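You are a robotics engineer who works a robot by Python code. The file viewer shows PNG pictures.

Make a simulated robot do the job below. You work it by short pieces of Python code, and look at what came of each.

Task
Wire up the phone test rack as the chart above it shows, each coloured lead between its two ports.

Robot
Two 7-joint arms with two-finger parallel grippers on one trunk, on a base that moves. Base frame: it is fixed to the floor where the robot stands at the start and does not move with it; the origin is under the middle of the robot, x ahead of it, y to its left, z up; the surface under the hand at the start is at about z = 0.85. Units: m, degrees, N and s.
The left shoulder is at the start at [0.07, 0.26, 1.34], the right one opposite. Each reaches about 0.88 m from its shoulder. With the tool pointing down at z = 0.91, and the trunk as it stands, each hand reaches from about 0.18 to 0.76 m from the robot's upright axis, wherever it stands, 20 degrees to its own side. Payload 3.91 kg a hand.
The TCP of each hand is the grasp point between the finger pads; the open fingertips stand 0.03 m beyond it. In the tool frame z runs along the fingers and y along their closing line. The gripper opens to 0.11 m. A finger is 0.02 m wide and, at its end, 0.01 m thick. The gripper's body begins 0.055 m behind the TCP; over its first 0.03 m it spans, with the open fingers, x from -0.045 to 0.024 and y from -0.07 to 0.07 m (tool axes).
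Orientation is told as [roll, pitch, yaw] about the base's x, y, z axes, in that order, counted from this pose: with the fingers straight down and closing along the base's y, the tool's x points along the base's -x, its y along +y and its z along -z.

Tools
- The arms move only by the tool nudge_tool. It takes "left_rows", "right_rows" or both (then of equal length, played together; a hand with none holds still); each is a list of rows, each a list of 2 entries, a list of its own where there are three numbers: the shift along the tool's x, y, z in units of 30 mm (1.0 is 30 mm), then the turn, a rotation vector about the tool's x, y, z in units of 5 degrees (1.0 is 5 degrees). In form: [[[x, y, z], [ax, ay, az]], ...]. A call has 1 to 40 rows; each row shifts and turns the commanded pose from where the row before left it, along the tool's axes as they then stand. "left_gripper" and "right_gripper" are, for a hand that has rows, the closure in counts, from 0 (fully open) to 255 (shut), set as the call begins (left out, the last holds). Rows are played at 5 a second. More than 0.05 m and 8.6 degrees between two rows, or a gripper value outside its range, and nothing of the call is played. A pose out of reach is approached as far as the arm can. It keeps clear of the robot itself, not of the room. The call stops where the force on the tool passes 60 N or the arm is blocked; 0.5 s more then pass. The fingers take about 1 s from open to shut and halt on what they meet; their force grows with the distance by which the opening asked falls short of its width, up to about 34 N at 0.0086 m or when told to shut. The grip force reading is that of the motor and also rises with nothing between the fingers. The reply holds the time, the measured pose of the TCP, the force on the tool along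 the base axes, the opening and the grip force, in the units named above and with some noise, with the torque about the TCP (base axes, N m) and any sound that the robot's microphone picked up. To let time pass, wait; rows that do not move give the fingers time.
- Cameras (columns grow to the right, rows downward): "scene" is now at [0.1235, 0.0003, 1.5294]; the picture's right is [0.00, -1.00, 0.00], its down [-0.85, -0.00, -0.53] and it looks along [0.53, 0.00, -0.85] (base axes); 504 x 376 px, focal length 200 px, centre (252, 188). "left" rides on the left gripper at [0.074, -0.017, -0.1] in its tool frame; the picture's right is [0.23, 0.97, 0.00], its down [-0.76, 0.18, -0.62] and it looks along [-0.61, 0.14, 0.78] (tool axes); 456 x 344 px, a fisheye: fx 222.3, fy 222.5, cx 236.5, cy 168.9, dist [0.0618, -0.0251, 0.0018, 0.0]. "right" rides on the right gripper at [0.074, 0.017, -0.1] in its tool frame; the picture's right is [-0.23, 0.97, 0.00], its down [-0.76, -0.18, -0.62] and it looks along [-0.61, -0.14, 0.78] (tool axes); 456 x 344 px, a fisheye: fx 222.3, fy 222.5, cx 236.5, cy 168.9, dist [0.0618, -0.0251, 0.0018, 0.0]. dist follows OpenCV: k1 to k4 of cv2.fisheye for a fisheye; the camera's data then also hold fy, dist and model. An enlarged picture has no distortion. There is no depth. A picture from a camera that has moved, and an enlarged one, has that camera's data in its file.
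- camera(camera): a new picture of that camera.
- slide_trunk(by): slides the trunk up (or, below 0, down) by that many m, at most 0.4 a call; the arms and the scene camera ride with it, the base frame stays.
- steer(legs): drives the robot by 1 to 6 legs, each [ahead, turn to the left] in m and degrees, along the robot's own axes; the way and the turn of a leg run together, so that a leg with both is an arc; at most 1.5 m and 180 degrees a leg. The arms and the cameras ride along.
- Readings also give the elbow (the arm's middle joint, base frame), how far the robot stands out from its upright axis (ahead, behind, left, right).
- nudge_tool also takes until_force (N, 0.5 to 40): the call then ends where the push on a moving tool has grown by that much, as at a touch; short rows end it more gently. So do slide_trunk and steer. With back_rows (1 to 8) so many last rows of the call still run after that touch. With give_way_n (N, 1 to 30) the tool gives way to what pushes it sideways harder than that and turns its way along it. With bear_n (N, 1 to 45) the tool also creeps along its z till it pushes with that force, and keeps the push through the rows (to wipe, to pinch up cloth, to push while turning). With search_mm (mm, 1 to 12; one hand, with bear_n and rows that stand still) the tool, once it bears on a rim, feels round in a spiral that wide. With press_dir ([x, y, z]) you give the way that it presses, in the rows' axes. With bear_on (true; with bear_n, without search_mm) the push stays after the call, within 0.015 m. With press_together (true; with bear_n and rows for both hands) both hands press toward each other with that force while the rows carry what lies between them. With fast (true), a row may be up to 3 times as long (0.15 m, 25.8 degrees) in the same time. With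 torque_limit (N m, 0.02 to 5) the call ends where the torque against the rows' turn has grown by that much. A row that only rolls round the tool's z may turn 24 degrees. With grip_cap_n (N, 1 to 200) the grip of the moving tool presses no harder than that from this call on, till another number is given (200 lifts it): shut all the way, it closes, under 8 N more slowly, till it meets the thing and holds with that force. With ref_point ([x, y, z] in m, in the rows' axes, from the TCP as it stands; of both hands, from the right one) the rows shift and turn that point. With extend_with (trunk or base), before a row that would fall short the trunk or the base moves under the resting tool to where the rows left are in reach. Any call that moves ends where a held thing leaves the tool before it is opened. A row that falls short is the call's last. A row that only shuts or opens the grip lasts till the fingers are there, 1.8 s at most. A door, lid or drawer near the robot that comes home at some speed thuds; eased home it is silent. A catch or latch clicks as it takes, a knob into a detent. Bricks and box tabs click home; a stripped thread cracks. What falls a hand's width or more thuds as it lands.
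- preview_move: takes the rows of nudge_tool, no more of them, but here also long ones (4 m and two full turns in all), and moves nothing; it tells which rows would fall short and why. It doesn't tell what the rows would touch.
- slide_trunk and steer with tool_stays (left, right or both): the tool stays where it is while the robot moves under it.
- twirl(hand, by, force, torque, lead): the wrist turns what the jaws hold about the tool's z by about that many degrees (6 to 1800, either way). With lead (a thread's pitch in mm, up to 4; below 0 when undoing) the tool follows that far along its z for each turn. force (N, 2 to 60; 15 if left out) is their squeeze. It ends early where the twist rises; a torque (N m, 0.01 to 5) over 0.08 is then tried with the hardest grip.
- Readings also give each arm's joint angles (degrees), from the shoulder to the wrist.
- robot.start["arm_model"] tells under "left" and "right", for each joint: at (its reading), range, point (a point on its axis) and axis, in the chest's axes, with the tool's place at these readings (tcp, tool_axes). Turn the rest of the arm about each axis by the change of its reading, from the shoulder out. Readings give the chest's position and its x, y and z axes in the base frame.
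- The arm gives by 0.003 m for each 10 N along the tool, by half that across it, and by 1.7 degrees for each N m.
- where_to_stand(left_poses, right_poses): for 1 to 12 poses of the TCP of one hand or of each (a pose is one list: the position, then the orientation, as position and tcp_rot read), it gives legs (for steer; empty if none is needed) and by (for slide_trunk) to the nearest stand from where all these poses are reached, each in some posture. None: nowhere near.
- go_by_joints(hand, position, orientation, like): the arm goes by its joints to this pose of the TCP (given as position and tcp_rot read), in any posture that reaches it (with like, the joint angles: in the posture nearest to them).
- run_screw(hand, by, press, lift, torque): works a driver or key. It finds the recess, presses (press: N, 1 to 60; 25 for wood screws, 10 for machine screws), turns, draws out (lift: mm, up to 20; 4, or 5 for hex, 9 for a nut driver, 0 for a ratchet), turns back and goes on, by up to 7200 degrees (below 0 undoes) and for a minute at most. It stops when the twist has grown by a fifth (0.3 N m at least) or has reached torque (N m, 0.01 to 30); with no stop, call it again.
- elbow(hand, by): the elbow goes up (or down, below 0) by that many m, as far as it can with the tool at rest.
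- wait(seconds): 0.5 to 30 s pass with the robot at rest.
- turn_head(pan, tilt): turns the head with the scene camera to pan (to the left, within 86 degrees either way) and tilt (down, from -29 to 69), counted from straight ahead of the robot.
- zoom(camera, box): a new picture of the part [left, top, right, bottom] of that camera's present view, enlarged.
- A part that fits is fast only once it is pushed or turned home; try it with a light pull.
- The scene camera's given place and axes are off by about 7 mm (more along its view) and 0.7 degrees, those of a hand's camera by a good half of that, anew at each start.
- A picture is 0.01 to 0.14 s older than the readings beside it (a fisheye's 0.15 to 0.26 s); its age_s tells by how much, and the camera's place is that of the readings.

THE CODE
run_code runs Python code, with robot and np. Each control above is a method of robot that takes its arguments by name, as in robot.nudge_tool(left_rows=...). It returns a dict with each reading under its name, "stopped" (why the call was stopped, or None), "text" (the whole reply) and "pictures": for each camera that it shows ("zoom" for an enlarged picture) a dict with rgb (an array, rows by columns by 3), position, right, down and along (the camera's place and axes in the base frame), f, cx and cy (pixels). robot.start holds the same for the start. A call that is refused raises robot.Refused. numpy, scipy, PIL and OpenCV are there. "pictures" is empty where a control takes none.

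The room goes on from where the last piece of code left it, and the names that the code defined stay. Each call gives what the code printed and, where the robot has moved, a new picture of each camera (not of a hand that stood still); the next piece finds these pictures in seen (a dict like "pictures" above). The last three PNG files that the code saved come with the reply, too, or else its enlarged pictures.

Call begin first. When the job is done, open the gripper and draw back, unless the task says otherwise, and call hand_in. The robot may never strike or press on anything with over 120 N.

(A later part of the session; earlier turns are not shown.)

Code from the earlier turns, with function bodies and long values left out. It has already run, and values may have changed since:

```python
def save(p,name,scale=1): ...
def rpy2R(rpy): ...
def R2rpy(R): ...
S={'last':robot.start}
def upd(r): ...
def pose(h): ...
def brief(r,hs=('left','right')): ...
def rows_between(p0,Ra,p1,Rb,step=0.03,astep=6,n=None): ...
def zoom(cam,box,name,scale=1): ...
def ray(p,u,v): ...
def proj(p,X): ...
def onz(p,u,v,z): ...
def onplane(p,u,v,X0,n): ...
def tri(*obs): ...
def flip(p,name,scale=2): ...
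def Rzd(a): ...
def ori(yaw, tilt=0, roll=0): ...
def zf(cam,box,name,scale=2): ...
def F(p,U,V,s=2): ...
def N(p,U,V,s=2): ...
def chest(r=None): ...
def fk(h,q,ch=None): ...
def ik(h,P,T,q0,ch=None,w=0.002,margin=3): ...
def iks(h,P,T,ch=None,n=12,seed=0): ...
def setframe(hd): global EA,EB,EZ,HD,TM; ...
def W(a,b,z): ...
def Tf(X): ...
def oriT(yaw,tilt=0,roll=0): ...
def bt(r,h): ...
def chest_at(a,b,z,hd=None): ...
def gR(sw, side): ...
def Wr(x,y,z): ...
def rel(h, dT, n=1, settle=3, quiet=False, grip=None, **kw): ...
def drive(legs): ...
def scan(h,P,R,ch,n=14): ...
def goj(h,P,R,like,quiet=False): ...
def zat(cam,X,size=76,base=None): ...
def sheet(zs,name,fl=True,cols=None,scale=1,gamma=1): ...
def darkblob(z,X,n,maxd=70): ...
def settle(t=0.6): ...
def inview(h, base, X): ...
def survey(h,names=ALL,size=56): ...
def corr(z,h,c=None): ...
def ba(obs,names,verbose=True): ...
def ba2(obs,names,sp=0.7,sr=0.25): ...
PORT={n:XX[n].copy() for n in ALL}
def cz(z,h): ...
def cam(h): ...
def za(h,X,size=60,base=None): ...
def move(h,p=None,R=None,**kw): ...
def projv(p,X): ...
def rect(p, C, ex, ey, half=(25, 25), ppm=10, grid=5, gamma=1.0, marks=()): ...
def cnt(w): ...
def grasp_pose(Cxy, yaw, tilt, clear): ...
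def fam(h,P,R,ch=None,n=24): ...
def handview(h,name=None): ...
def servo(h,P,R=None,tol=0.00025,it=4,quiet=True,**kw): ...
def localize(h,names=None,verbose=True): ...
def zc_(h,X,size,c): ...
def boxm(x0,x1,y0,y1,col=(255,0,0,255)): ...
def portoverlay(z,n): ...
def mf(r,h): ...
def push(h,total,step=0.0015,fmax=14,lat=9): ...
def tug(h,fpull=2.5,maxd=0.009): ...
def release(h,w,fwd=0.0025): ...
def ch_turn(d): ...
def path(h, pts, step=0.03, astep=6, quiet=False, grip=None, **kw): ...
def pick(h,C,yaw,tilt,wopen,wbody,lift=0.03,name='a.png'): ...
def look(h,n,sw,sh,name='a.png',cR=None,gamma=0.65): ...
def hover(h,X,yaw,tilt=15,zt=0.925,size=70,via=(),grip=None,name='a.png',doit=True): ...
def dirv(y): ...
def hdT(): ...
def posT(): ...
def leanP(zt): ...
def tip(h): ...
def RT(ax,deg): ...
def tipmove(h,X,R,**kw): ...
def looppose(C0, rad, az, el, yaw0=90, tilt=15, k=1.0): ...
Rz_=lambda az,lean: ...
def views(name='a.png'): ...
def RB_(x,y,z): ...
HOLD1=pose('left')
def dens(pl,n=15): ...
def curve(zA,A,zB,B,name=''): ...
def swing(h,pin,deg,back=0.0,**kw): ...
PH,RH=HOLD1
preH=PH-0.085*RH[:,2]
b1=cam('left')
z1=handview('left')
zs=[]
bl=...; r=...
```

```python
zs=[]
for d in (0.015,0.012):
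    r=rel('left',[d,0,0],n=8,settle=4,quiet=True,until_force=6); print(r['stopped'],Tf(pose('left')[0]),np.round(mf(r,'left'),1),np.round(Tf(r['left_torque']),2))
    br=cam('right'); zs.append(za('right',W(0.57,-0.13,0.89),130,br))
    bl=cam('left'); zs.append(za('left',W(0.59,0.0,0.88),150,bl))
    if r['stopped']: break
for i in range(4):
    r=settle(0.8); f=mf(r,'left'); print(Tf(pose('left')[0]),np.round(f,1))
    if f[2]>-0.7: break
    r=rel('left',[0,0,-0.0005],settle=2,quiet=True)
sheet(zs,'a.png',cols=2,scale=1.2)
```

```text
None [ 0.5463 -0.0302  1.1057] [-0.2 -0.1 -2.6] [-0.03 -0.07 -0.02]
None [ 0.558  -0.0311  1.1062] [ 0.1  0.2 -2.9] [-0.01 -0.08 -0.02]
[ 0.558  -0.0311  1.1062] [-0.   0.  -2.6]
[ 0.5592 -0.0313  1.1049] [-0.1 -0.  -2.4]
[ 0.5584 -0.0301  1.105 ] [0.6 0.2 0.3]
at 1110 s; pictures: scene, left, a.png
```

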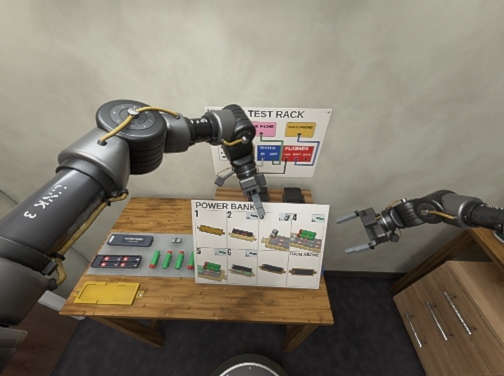

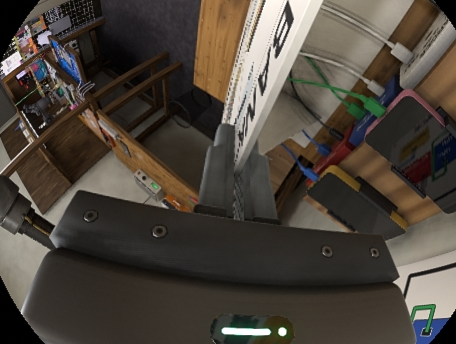

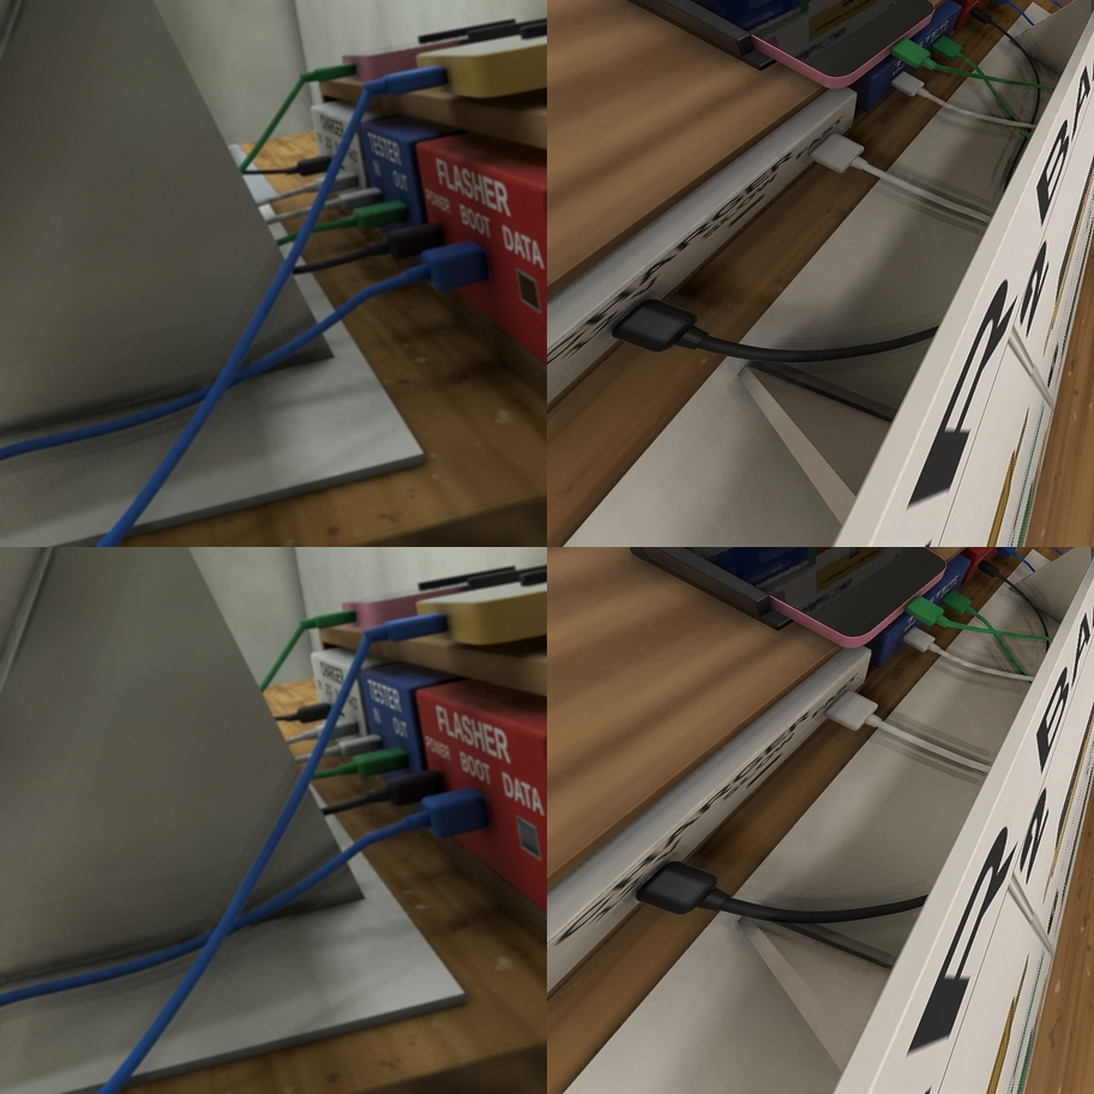

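```python
HOLD3=pose('left')
r=rel('left',[0,0,0],grip=cnt(0.012),settle=6,quiet=True)
r=rel('left',[0,0,0],grip=cnt(0.045),settle=4,quiet=True)
p,R=pose('left'); r=move('left',p-0.06*R[:,2],R,step=0.01,until_force=4)
r=rel('left',[-0.01,0.03,0.04],n=4,quiet=True)
r=path('left',[(W(0.60,0.20,1.21),-90,30),(W(0.63,0.22,1.19),-90,25)],grip=0)
settle(); bl=cam('left'); flip(bl,'a.png',2); print(Tf(S['last']['left_elbow']),S['last']['stands out'])
zl=za('left',W(0.61,-0.04,0.90),110,bl); flip(zl,'b.png',2)
```

```text
t=1116.3 None left T-pos=[ 0.5872 -0.0089  1.1533] rot=[-31.9, -18.5, -90.2] F=[ 0.2  0.  -1.2] Tq=[-0.01 -0.   -0.04] w=0.0451 gf=0.1 j=[101.1, -6.2, -123.7, 47.4, -66.4, 67.7, 63.5]
t=1120.4 None left T-pos=[0.6293 0.2217 1.1894] rot=[0.1, -25.2, -100.8] F=[-0.2 -0.4  0.5] Tq=[-0.03  0.    0.  ] w=0.1094 gf=0.1 j=[106.3, 34.8, -108.8, 80.4, -62.7, 31.7, 51.9]
[0.404  0.4395 1.4539] [0.68, 0.284, 0.532, 0.62]
at 1121 s; pictures: scene, left, a.png, b.png
```

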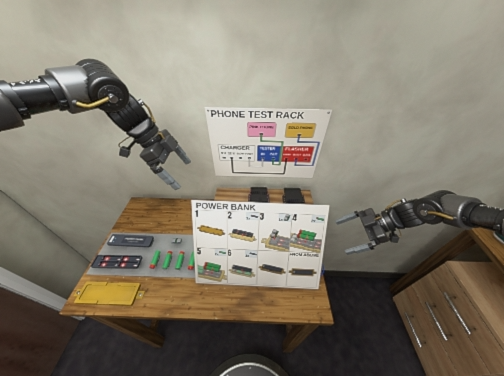

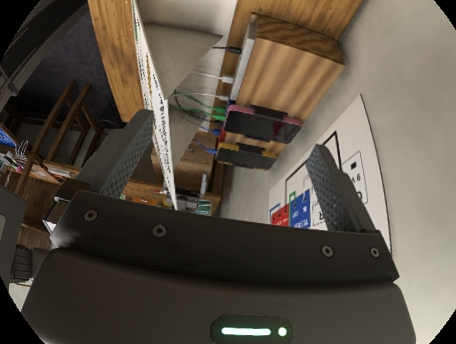

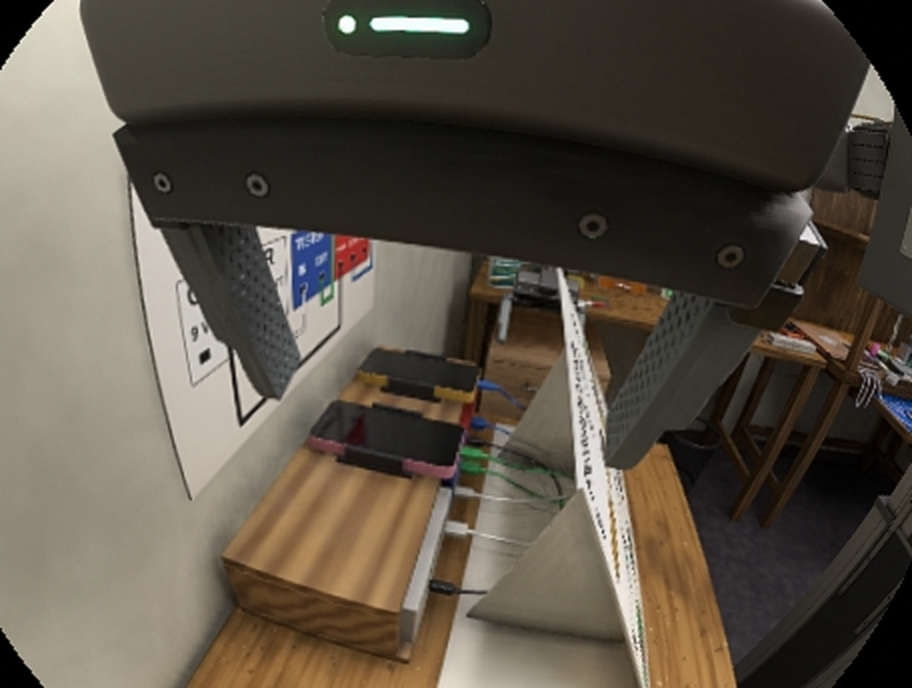

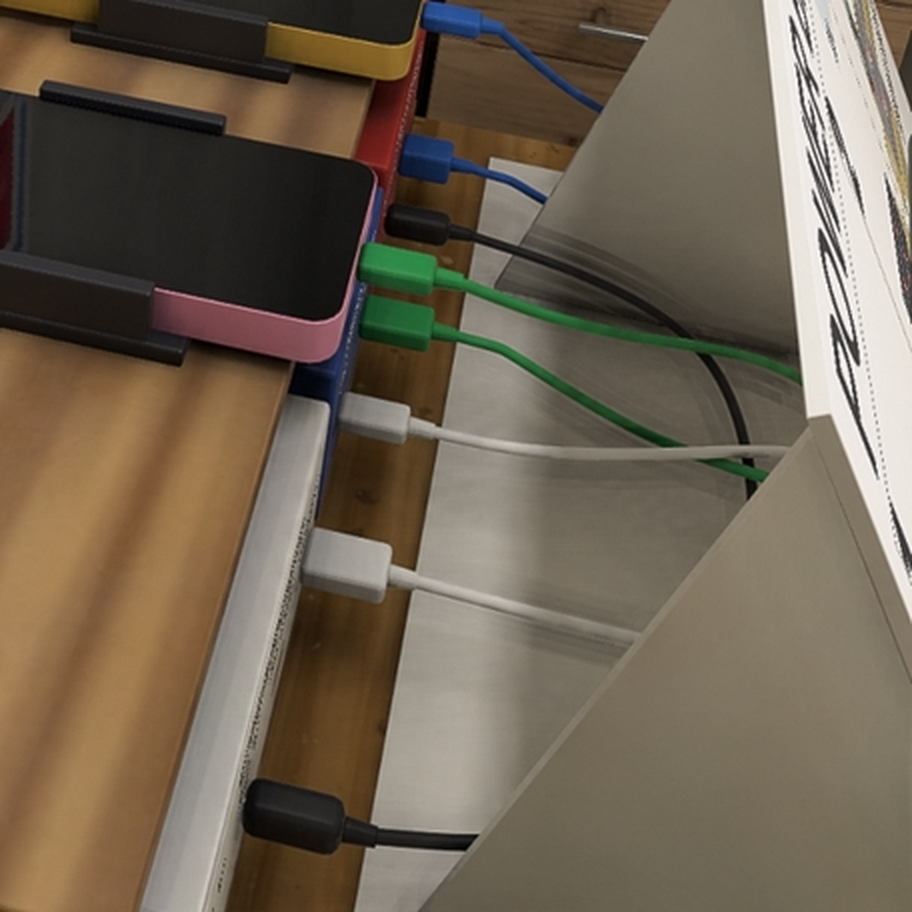

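```python
print(list(PORT))
names=[n for n in PORT if abs(Tf(PORT[n])[1]-0.090)<0.003 or any(abs(Tf(PORT[n])[1]-b)<0.003 for b in (0.015,-0.042,-0.087,-0.142,-0.184,-0.032,-0.177))]
print(names)
zs=[za('left',PORT[n]-0.008*EA,36,bl) for n in names]
sheet(zs,'a.png',cols=4,scale=0.75,gamma=0.8)
sc_=robot.camera(camera='scene')['pictures']['scene']
zc1=robot.zoom(camera='scene',box=[200,100,335,185])['pictures']['zoom']; save(zc1,'b.png',2)
zc2=robot.zoom(camera='scene',box=[50,180,350,330])['pictures']['zoom']
st0=robot.start['pictures']['scene']
ra=rect(st0,W(0.50,0.15,0.852),-EB,EA,half=(450,220),ppm=1.3,grid=50); rb=rect(sc_,W(0.50,0.15,0.852),-EB,EA,half=(450,220),ppm=1.3,grid=50)
sheet([ra,rb],'c.png',fl=False,cols=1)
```

```text
['v9', 'v12', 'slow', 'fast', 'IN', 'OUT', 'POW', 'BOOT', 'DATA', 'pink', 'gold']
['v12', 'fast', 'IN', 'OUT', 'POW', 'BOOT', 'pink', 'gold']
at 1121 s; pictures: a.png, b.png, c.png
```

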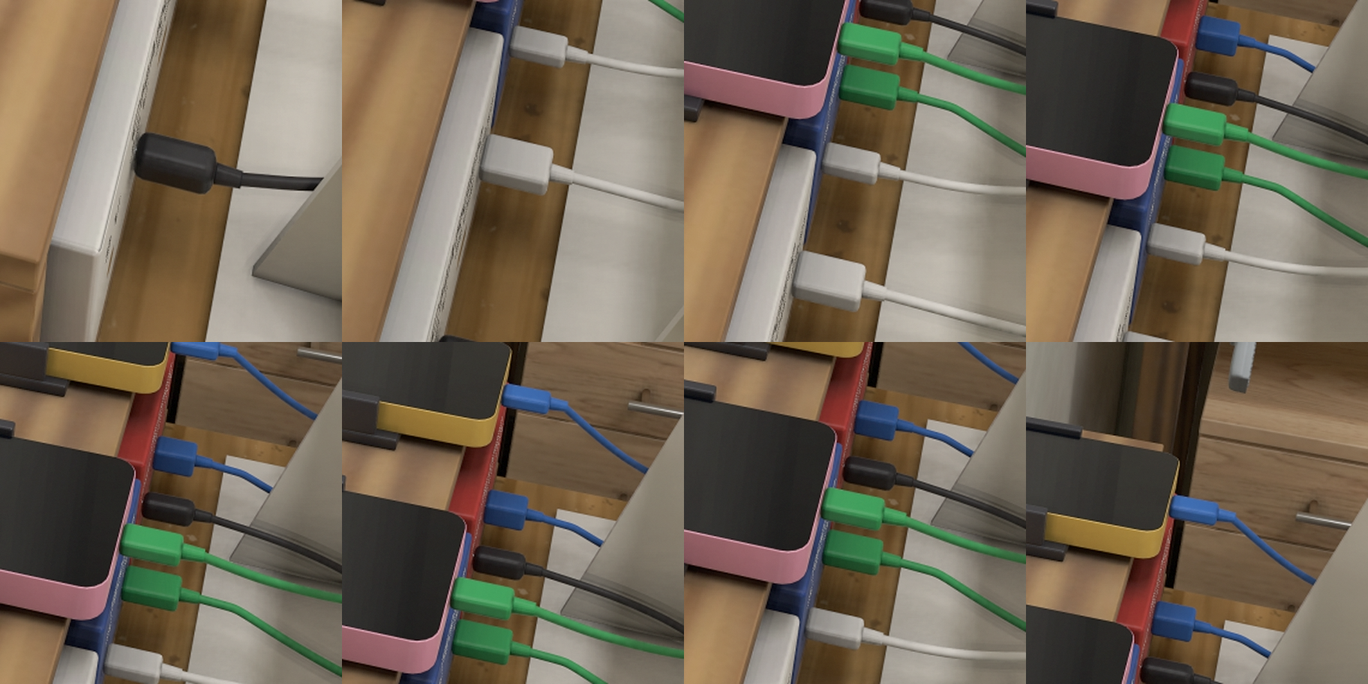

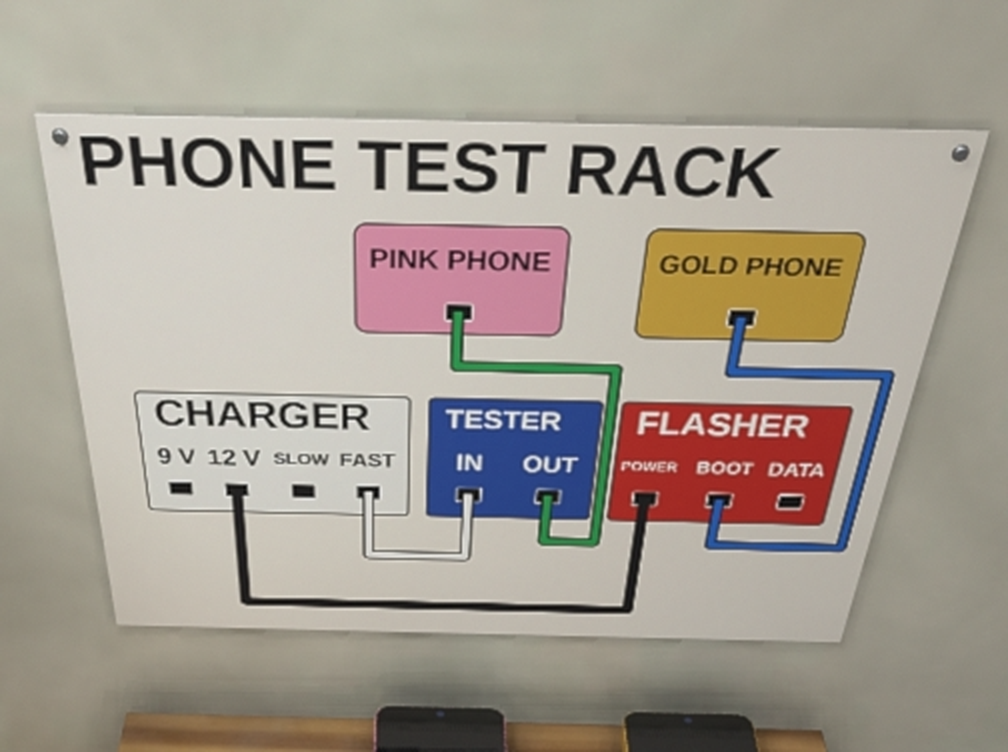

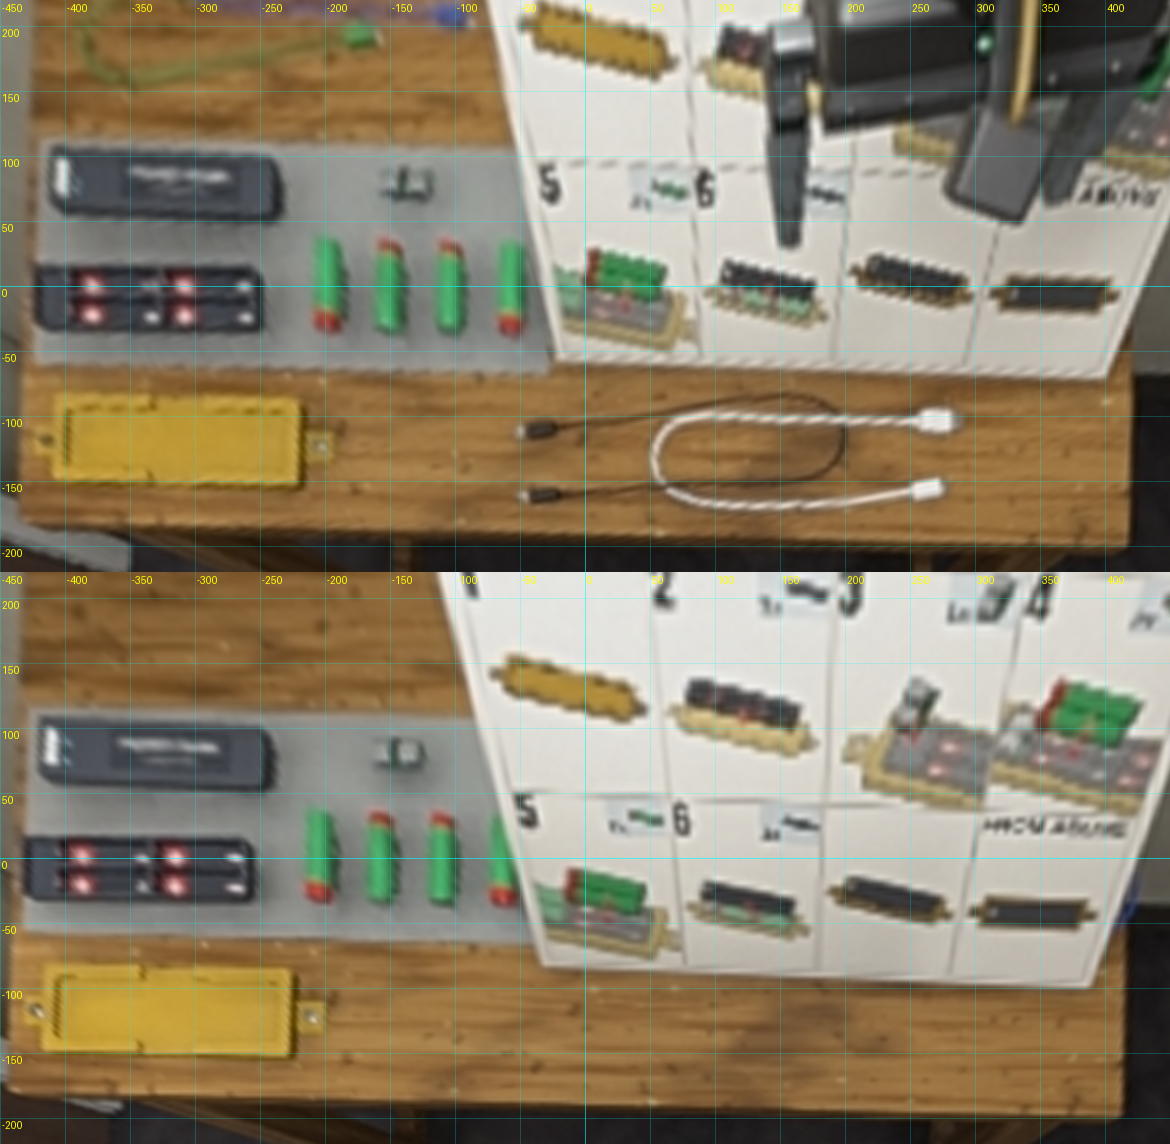

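```python
r=path('right',[(W(0.56,-0.38,1.05),90,45)],grip=0)
r=settle(4.0)
br=cam('right'); zr=za('right',W(0.60,-0.12,0.90),90,br)
bl=cam('left'); zl=za('left',W(0.61,-0.04,0.90),110,bl)
sheet([zl,zr],'a.png',scale=1.4)
r=path('left',[(W(0.55,0.30,1.25),-80,20),(W(0.45,0.33,1.24),-70,15)],grip=0)
r=path('right',[(W(0.50,-0.40,1.15),85,30),(W(0.45,-0.40,1.22),70,15)],grip=0)
r=settle(2.0); print(r['text'])
```

```text
t=1122.3 None right T-pos=[ 0.5601 -0.3807  1.05  ] rot=[0.1, -45.1, 79.4] F=[ 1.5  0.5 -0.4] Tq=[-0.    0.02 -0.03] w=0.1102 gf=0.1 j=[90.1, 57.3, -116.8, 80.8, -39.4, 43.9, 35.4]
t=1129.0 None left T-pos=[0.4501 0.3292 1.2407] rot=[-0.3, -14.9, -80.6] F=[ 0.  -0.7  0. ] Tq=[-0.03 -0.01 -0.01] w=0.1094 gf=0.0 j=[128.4, 61.2, -113.4, 124.9, -73.0, 22.8, 85.7]
t=1131.4 None right T-pos=[ 0.4515 -0.3994  1.2191] rot=[0.1, -14.9, 59.3] F=[-0.  -0.5 -0.7] Tq=[-0.03  0.    0.02] w=0.1102 gf=0.0 j=[127.8, 67.7, -115.1, 122.6, -76.4, 21.0, 77.1]
time: 1133.4
left_position: [0.503, 0.2402, 1.2407]
left_tcp_rot: [-0.3, -14.9, -80.6]
left_wrist_force: [-0.1, -0.2, 0.0]
left_mean force: [-0.07, -0.05, -0.18]
left_torque: [-0.05, -0.03, -0.03]
left_gripper_width: 0.1094
left_gripper_force: 0.0
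left_joint angles: [128.6, 61.1, -113.3, 124.9, -73.2, 23.0, 85.7]
left_elbow: [0.3577, 0.5078, 1.4873]
right_position: [0.37, -0.4756, 1.2191]
right_tcp_rot: [0.1, -14.9, 59.3]
right_wrist_force: [-0.6, -0.2, -0.2]
right_mean force: [0.2, 0.09, 0.0]
right_torque: [0.01, 0.02, 0.02]
right_gripper_width: 0.1102
right_gripper_force: 0.2
right_joint angles: [127.8, 67.7, -115.1, 122.6, -76.3, 21.1, 77.0]
right_elbow: [0.1221, -0.6487, 1.4591]
trunk travel left (down, up): [-0.879, 0.061]
robot x, y, heading: [0.0181, -0.0184, -10.0]
stands out: [0.501, 0.284, 0.652, 0.676]
chest position: [0.0191, -0.0178, 1.3669]
chest axes: [[0.9845, -0.1756, -0.0001], [0.1756, 0.9845, 0.0], [0.0001, 0.0, 1.0]]
head pan, tilt: [-0.1, 45.0]
stops so far: 2
at 1133 s; pictures: scene, right, left, a.png
```

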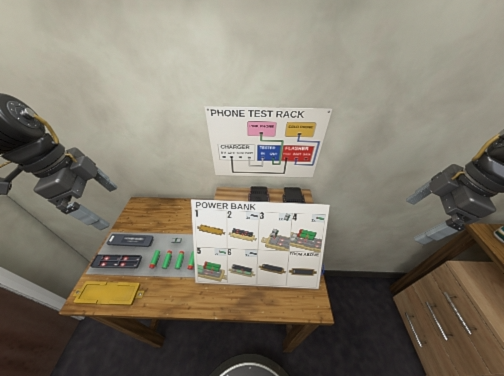

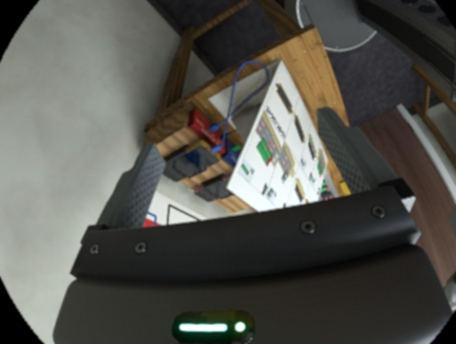

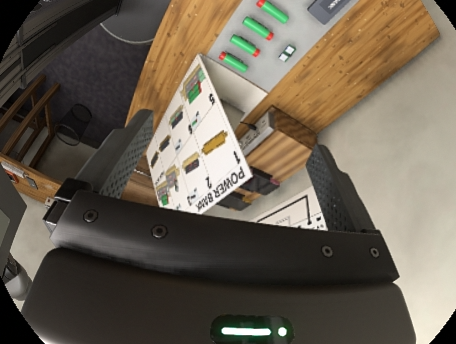

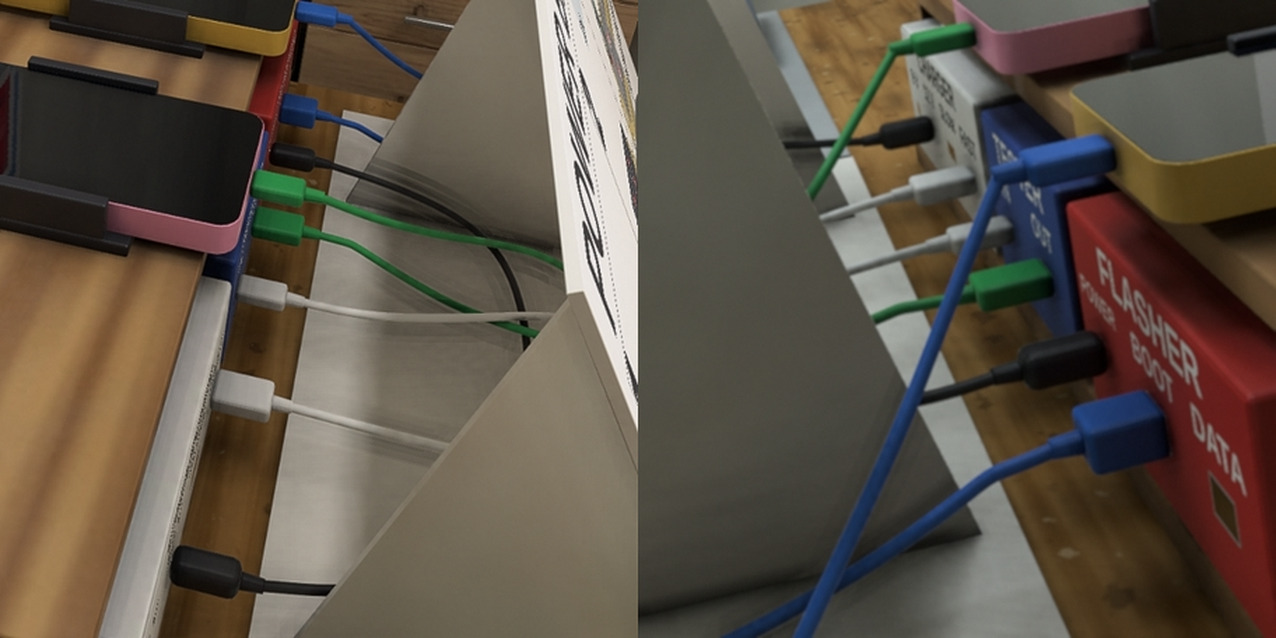

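Request:
hand_in()

```text
Handed in.
```

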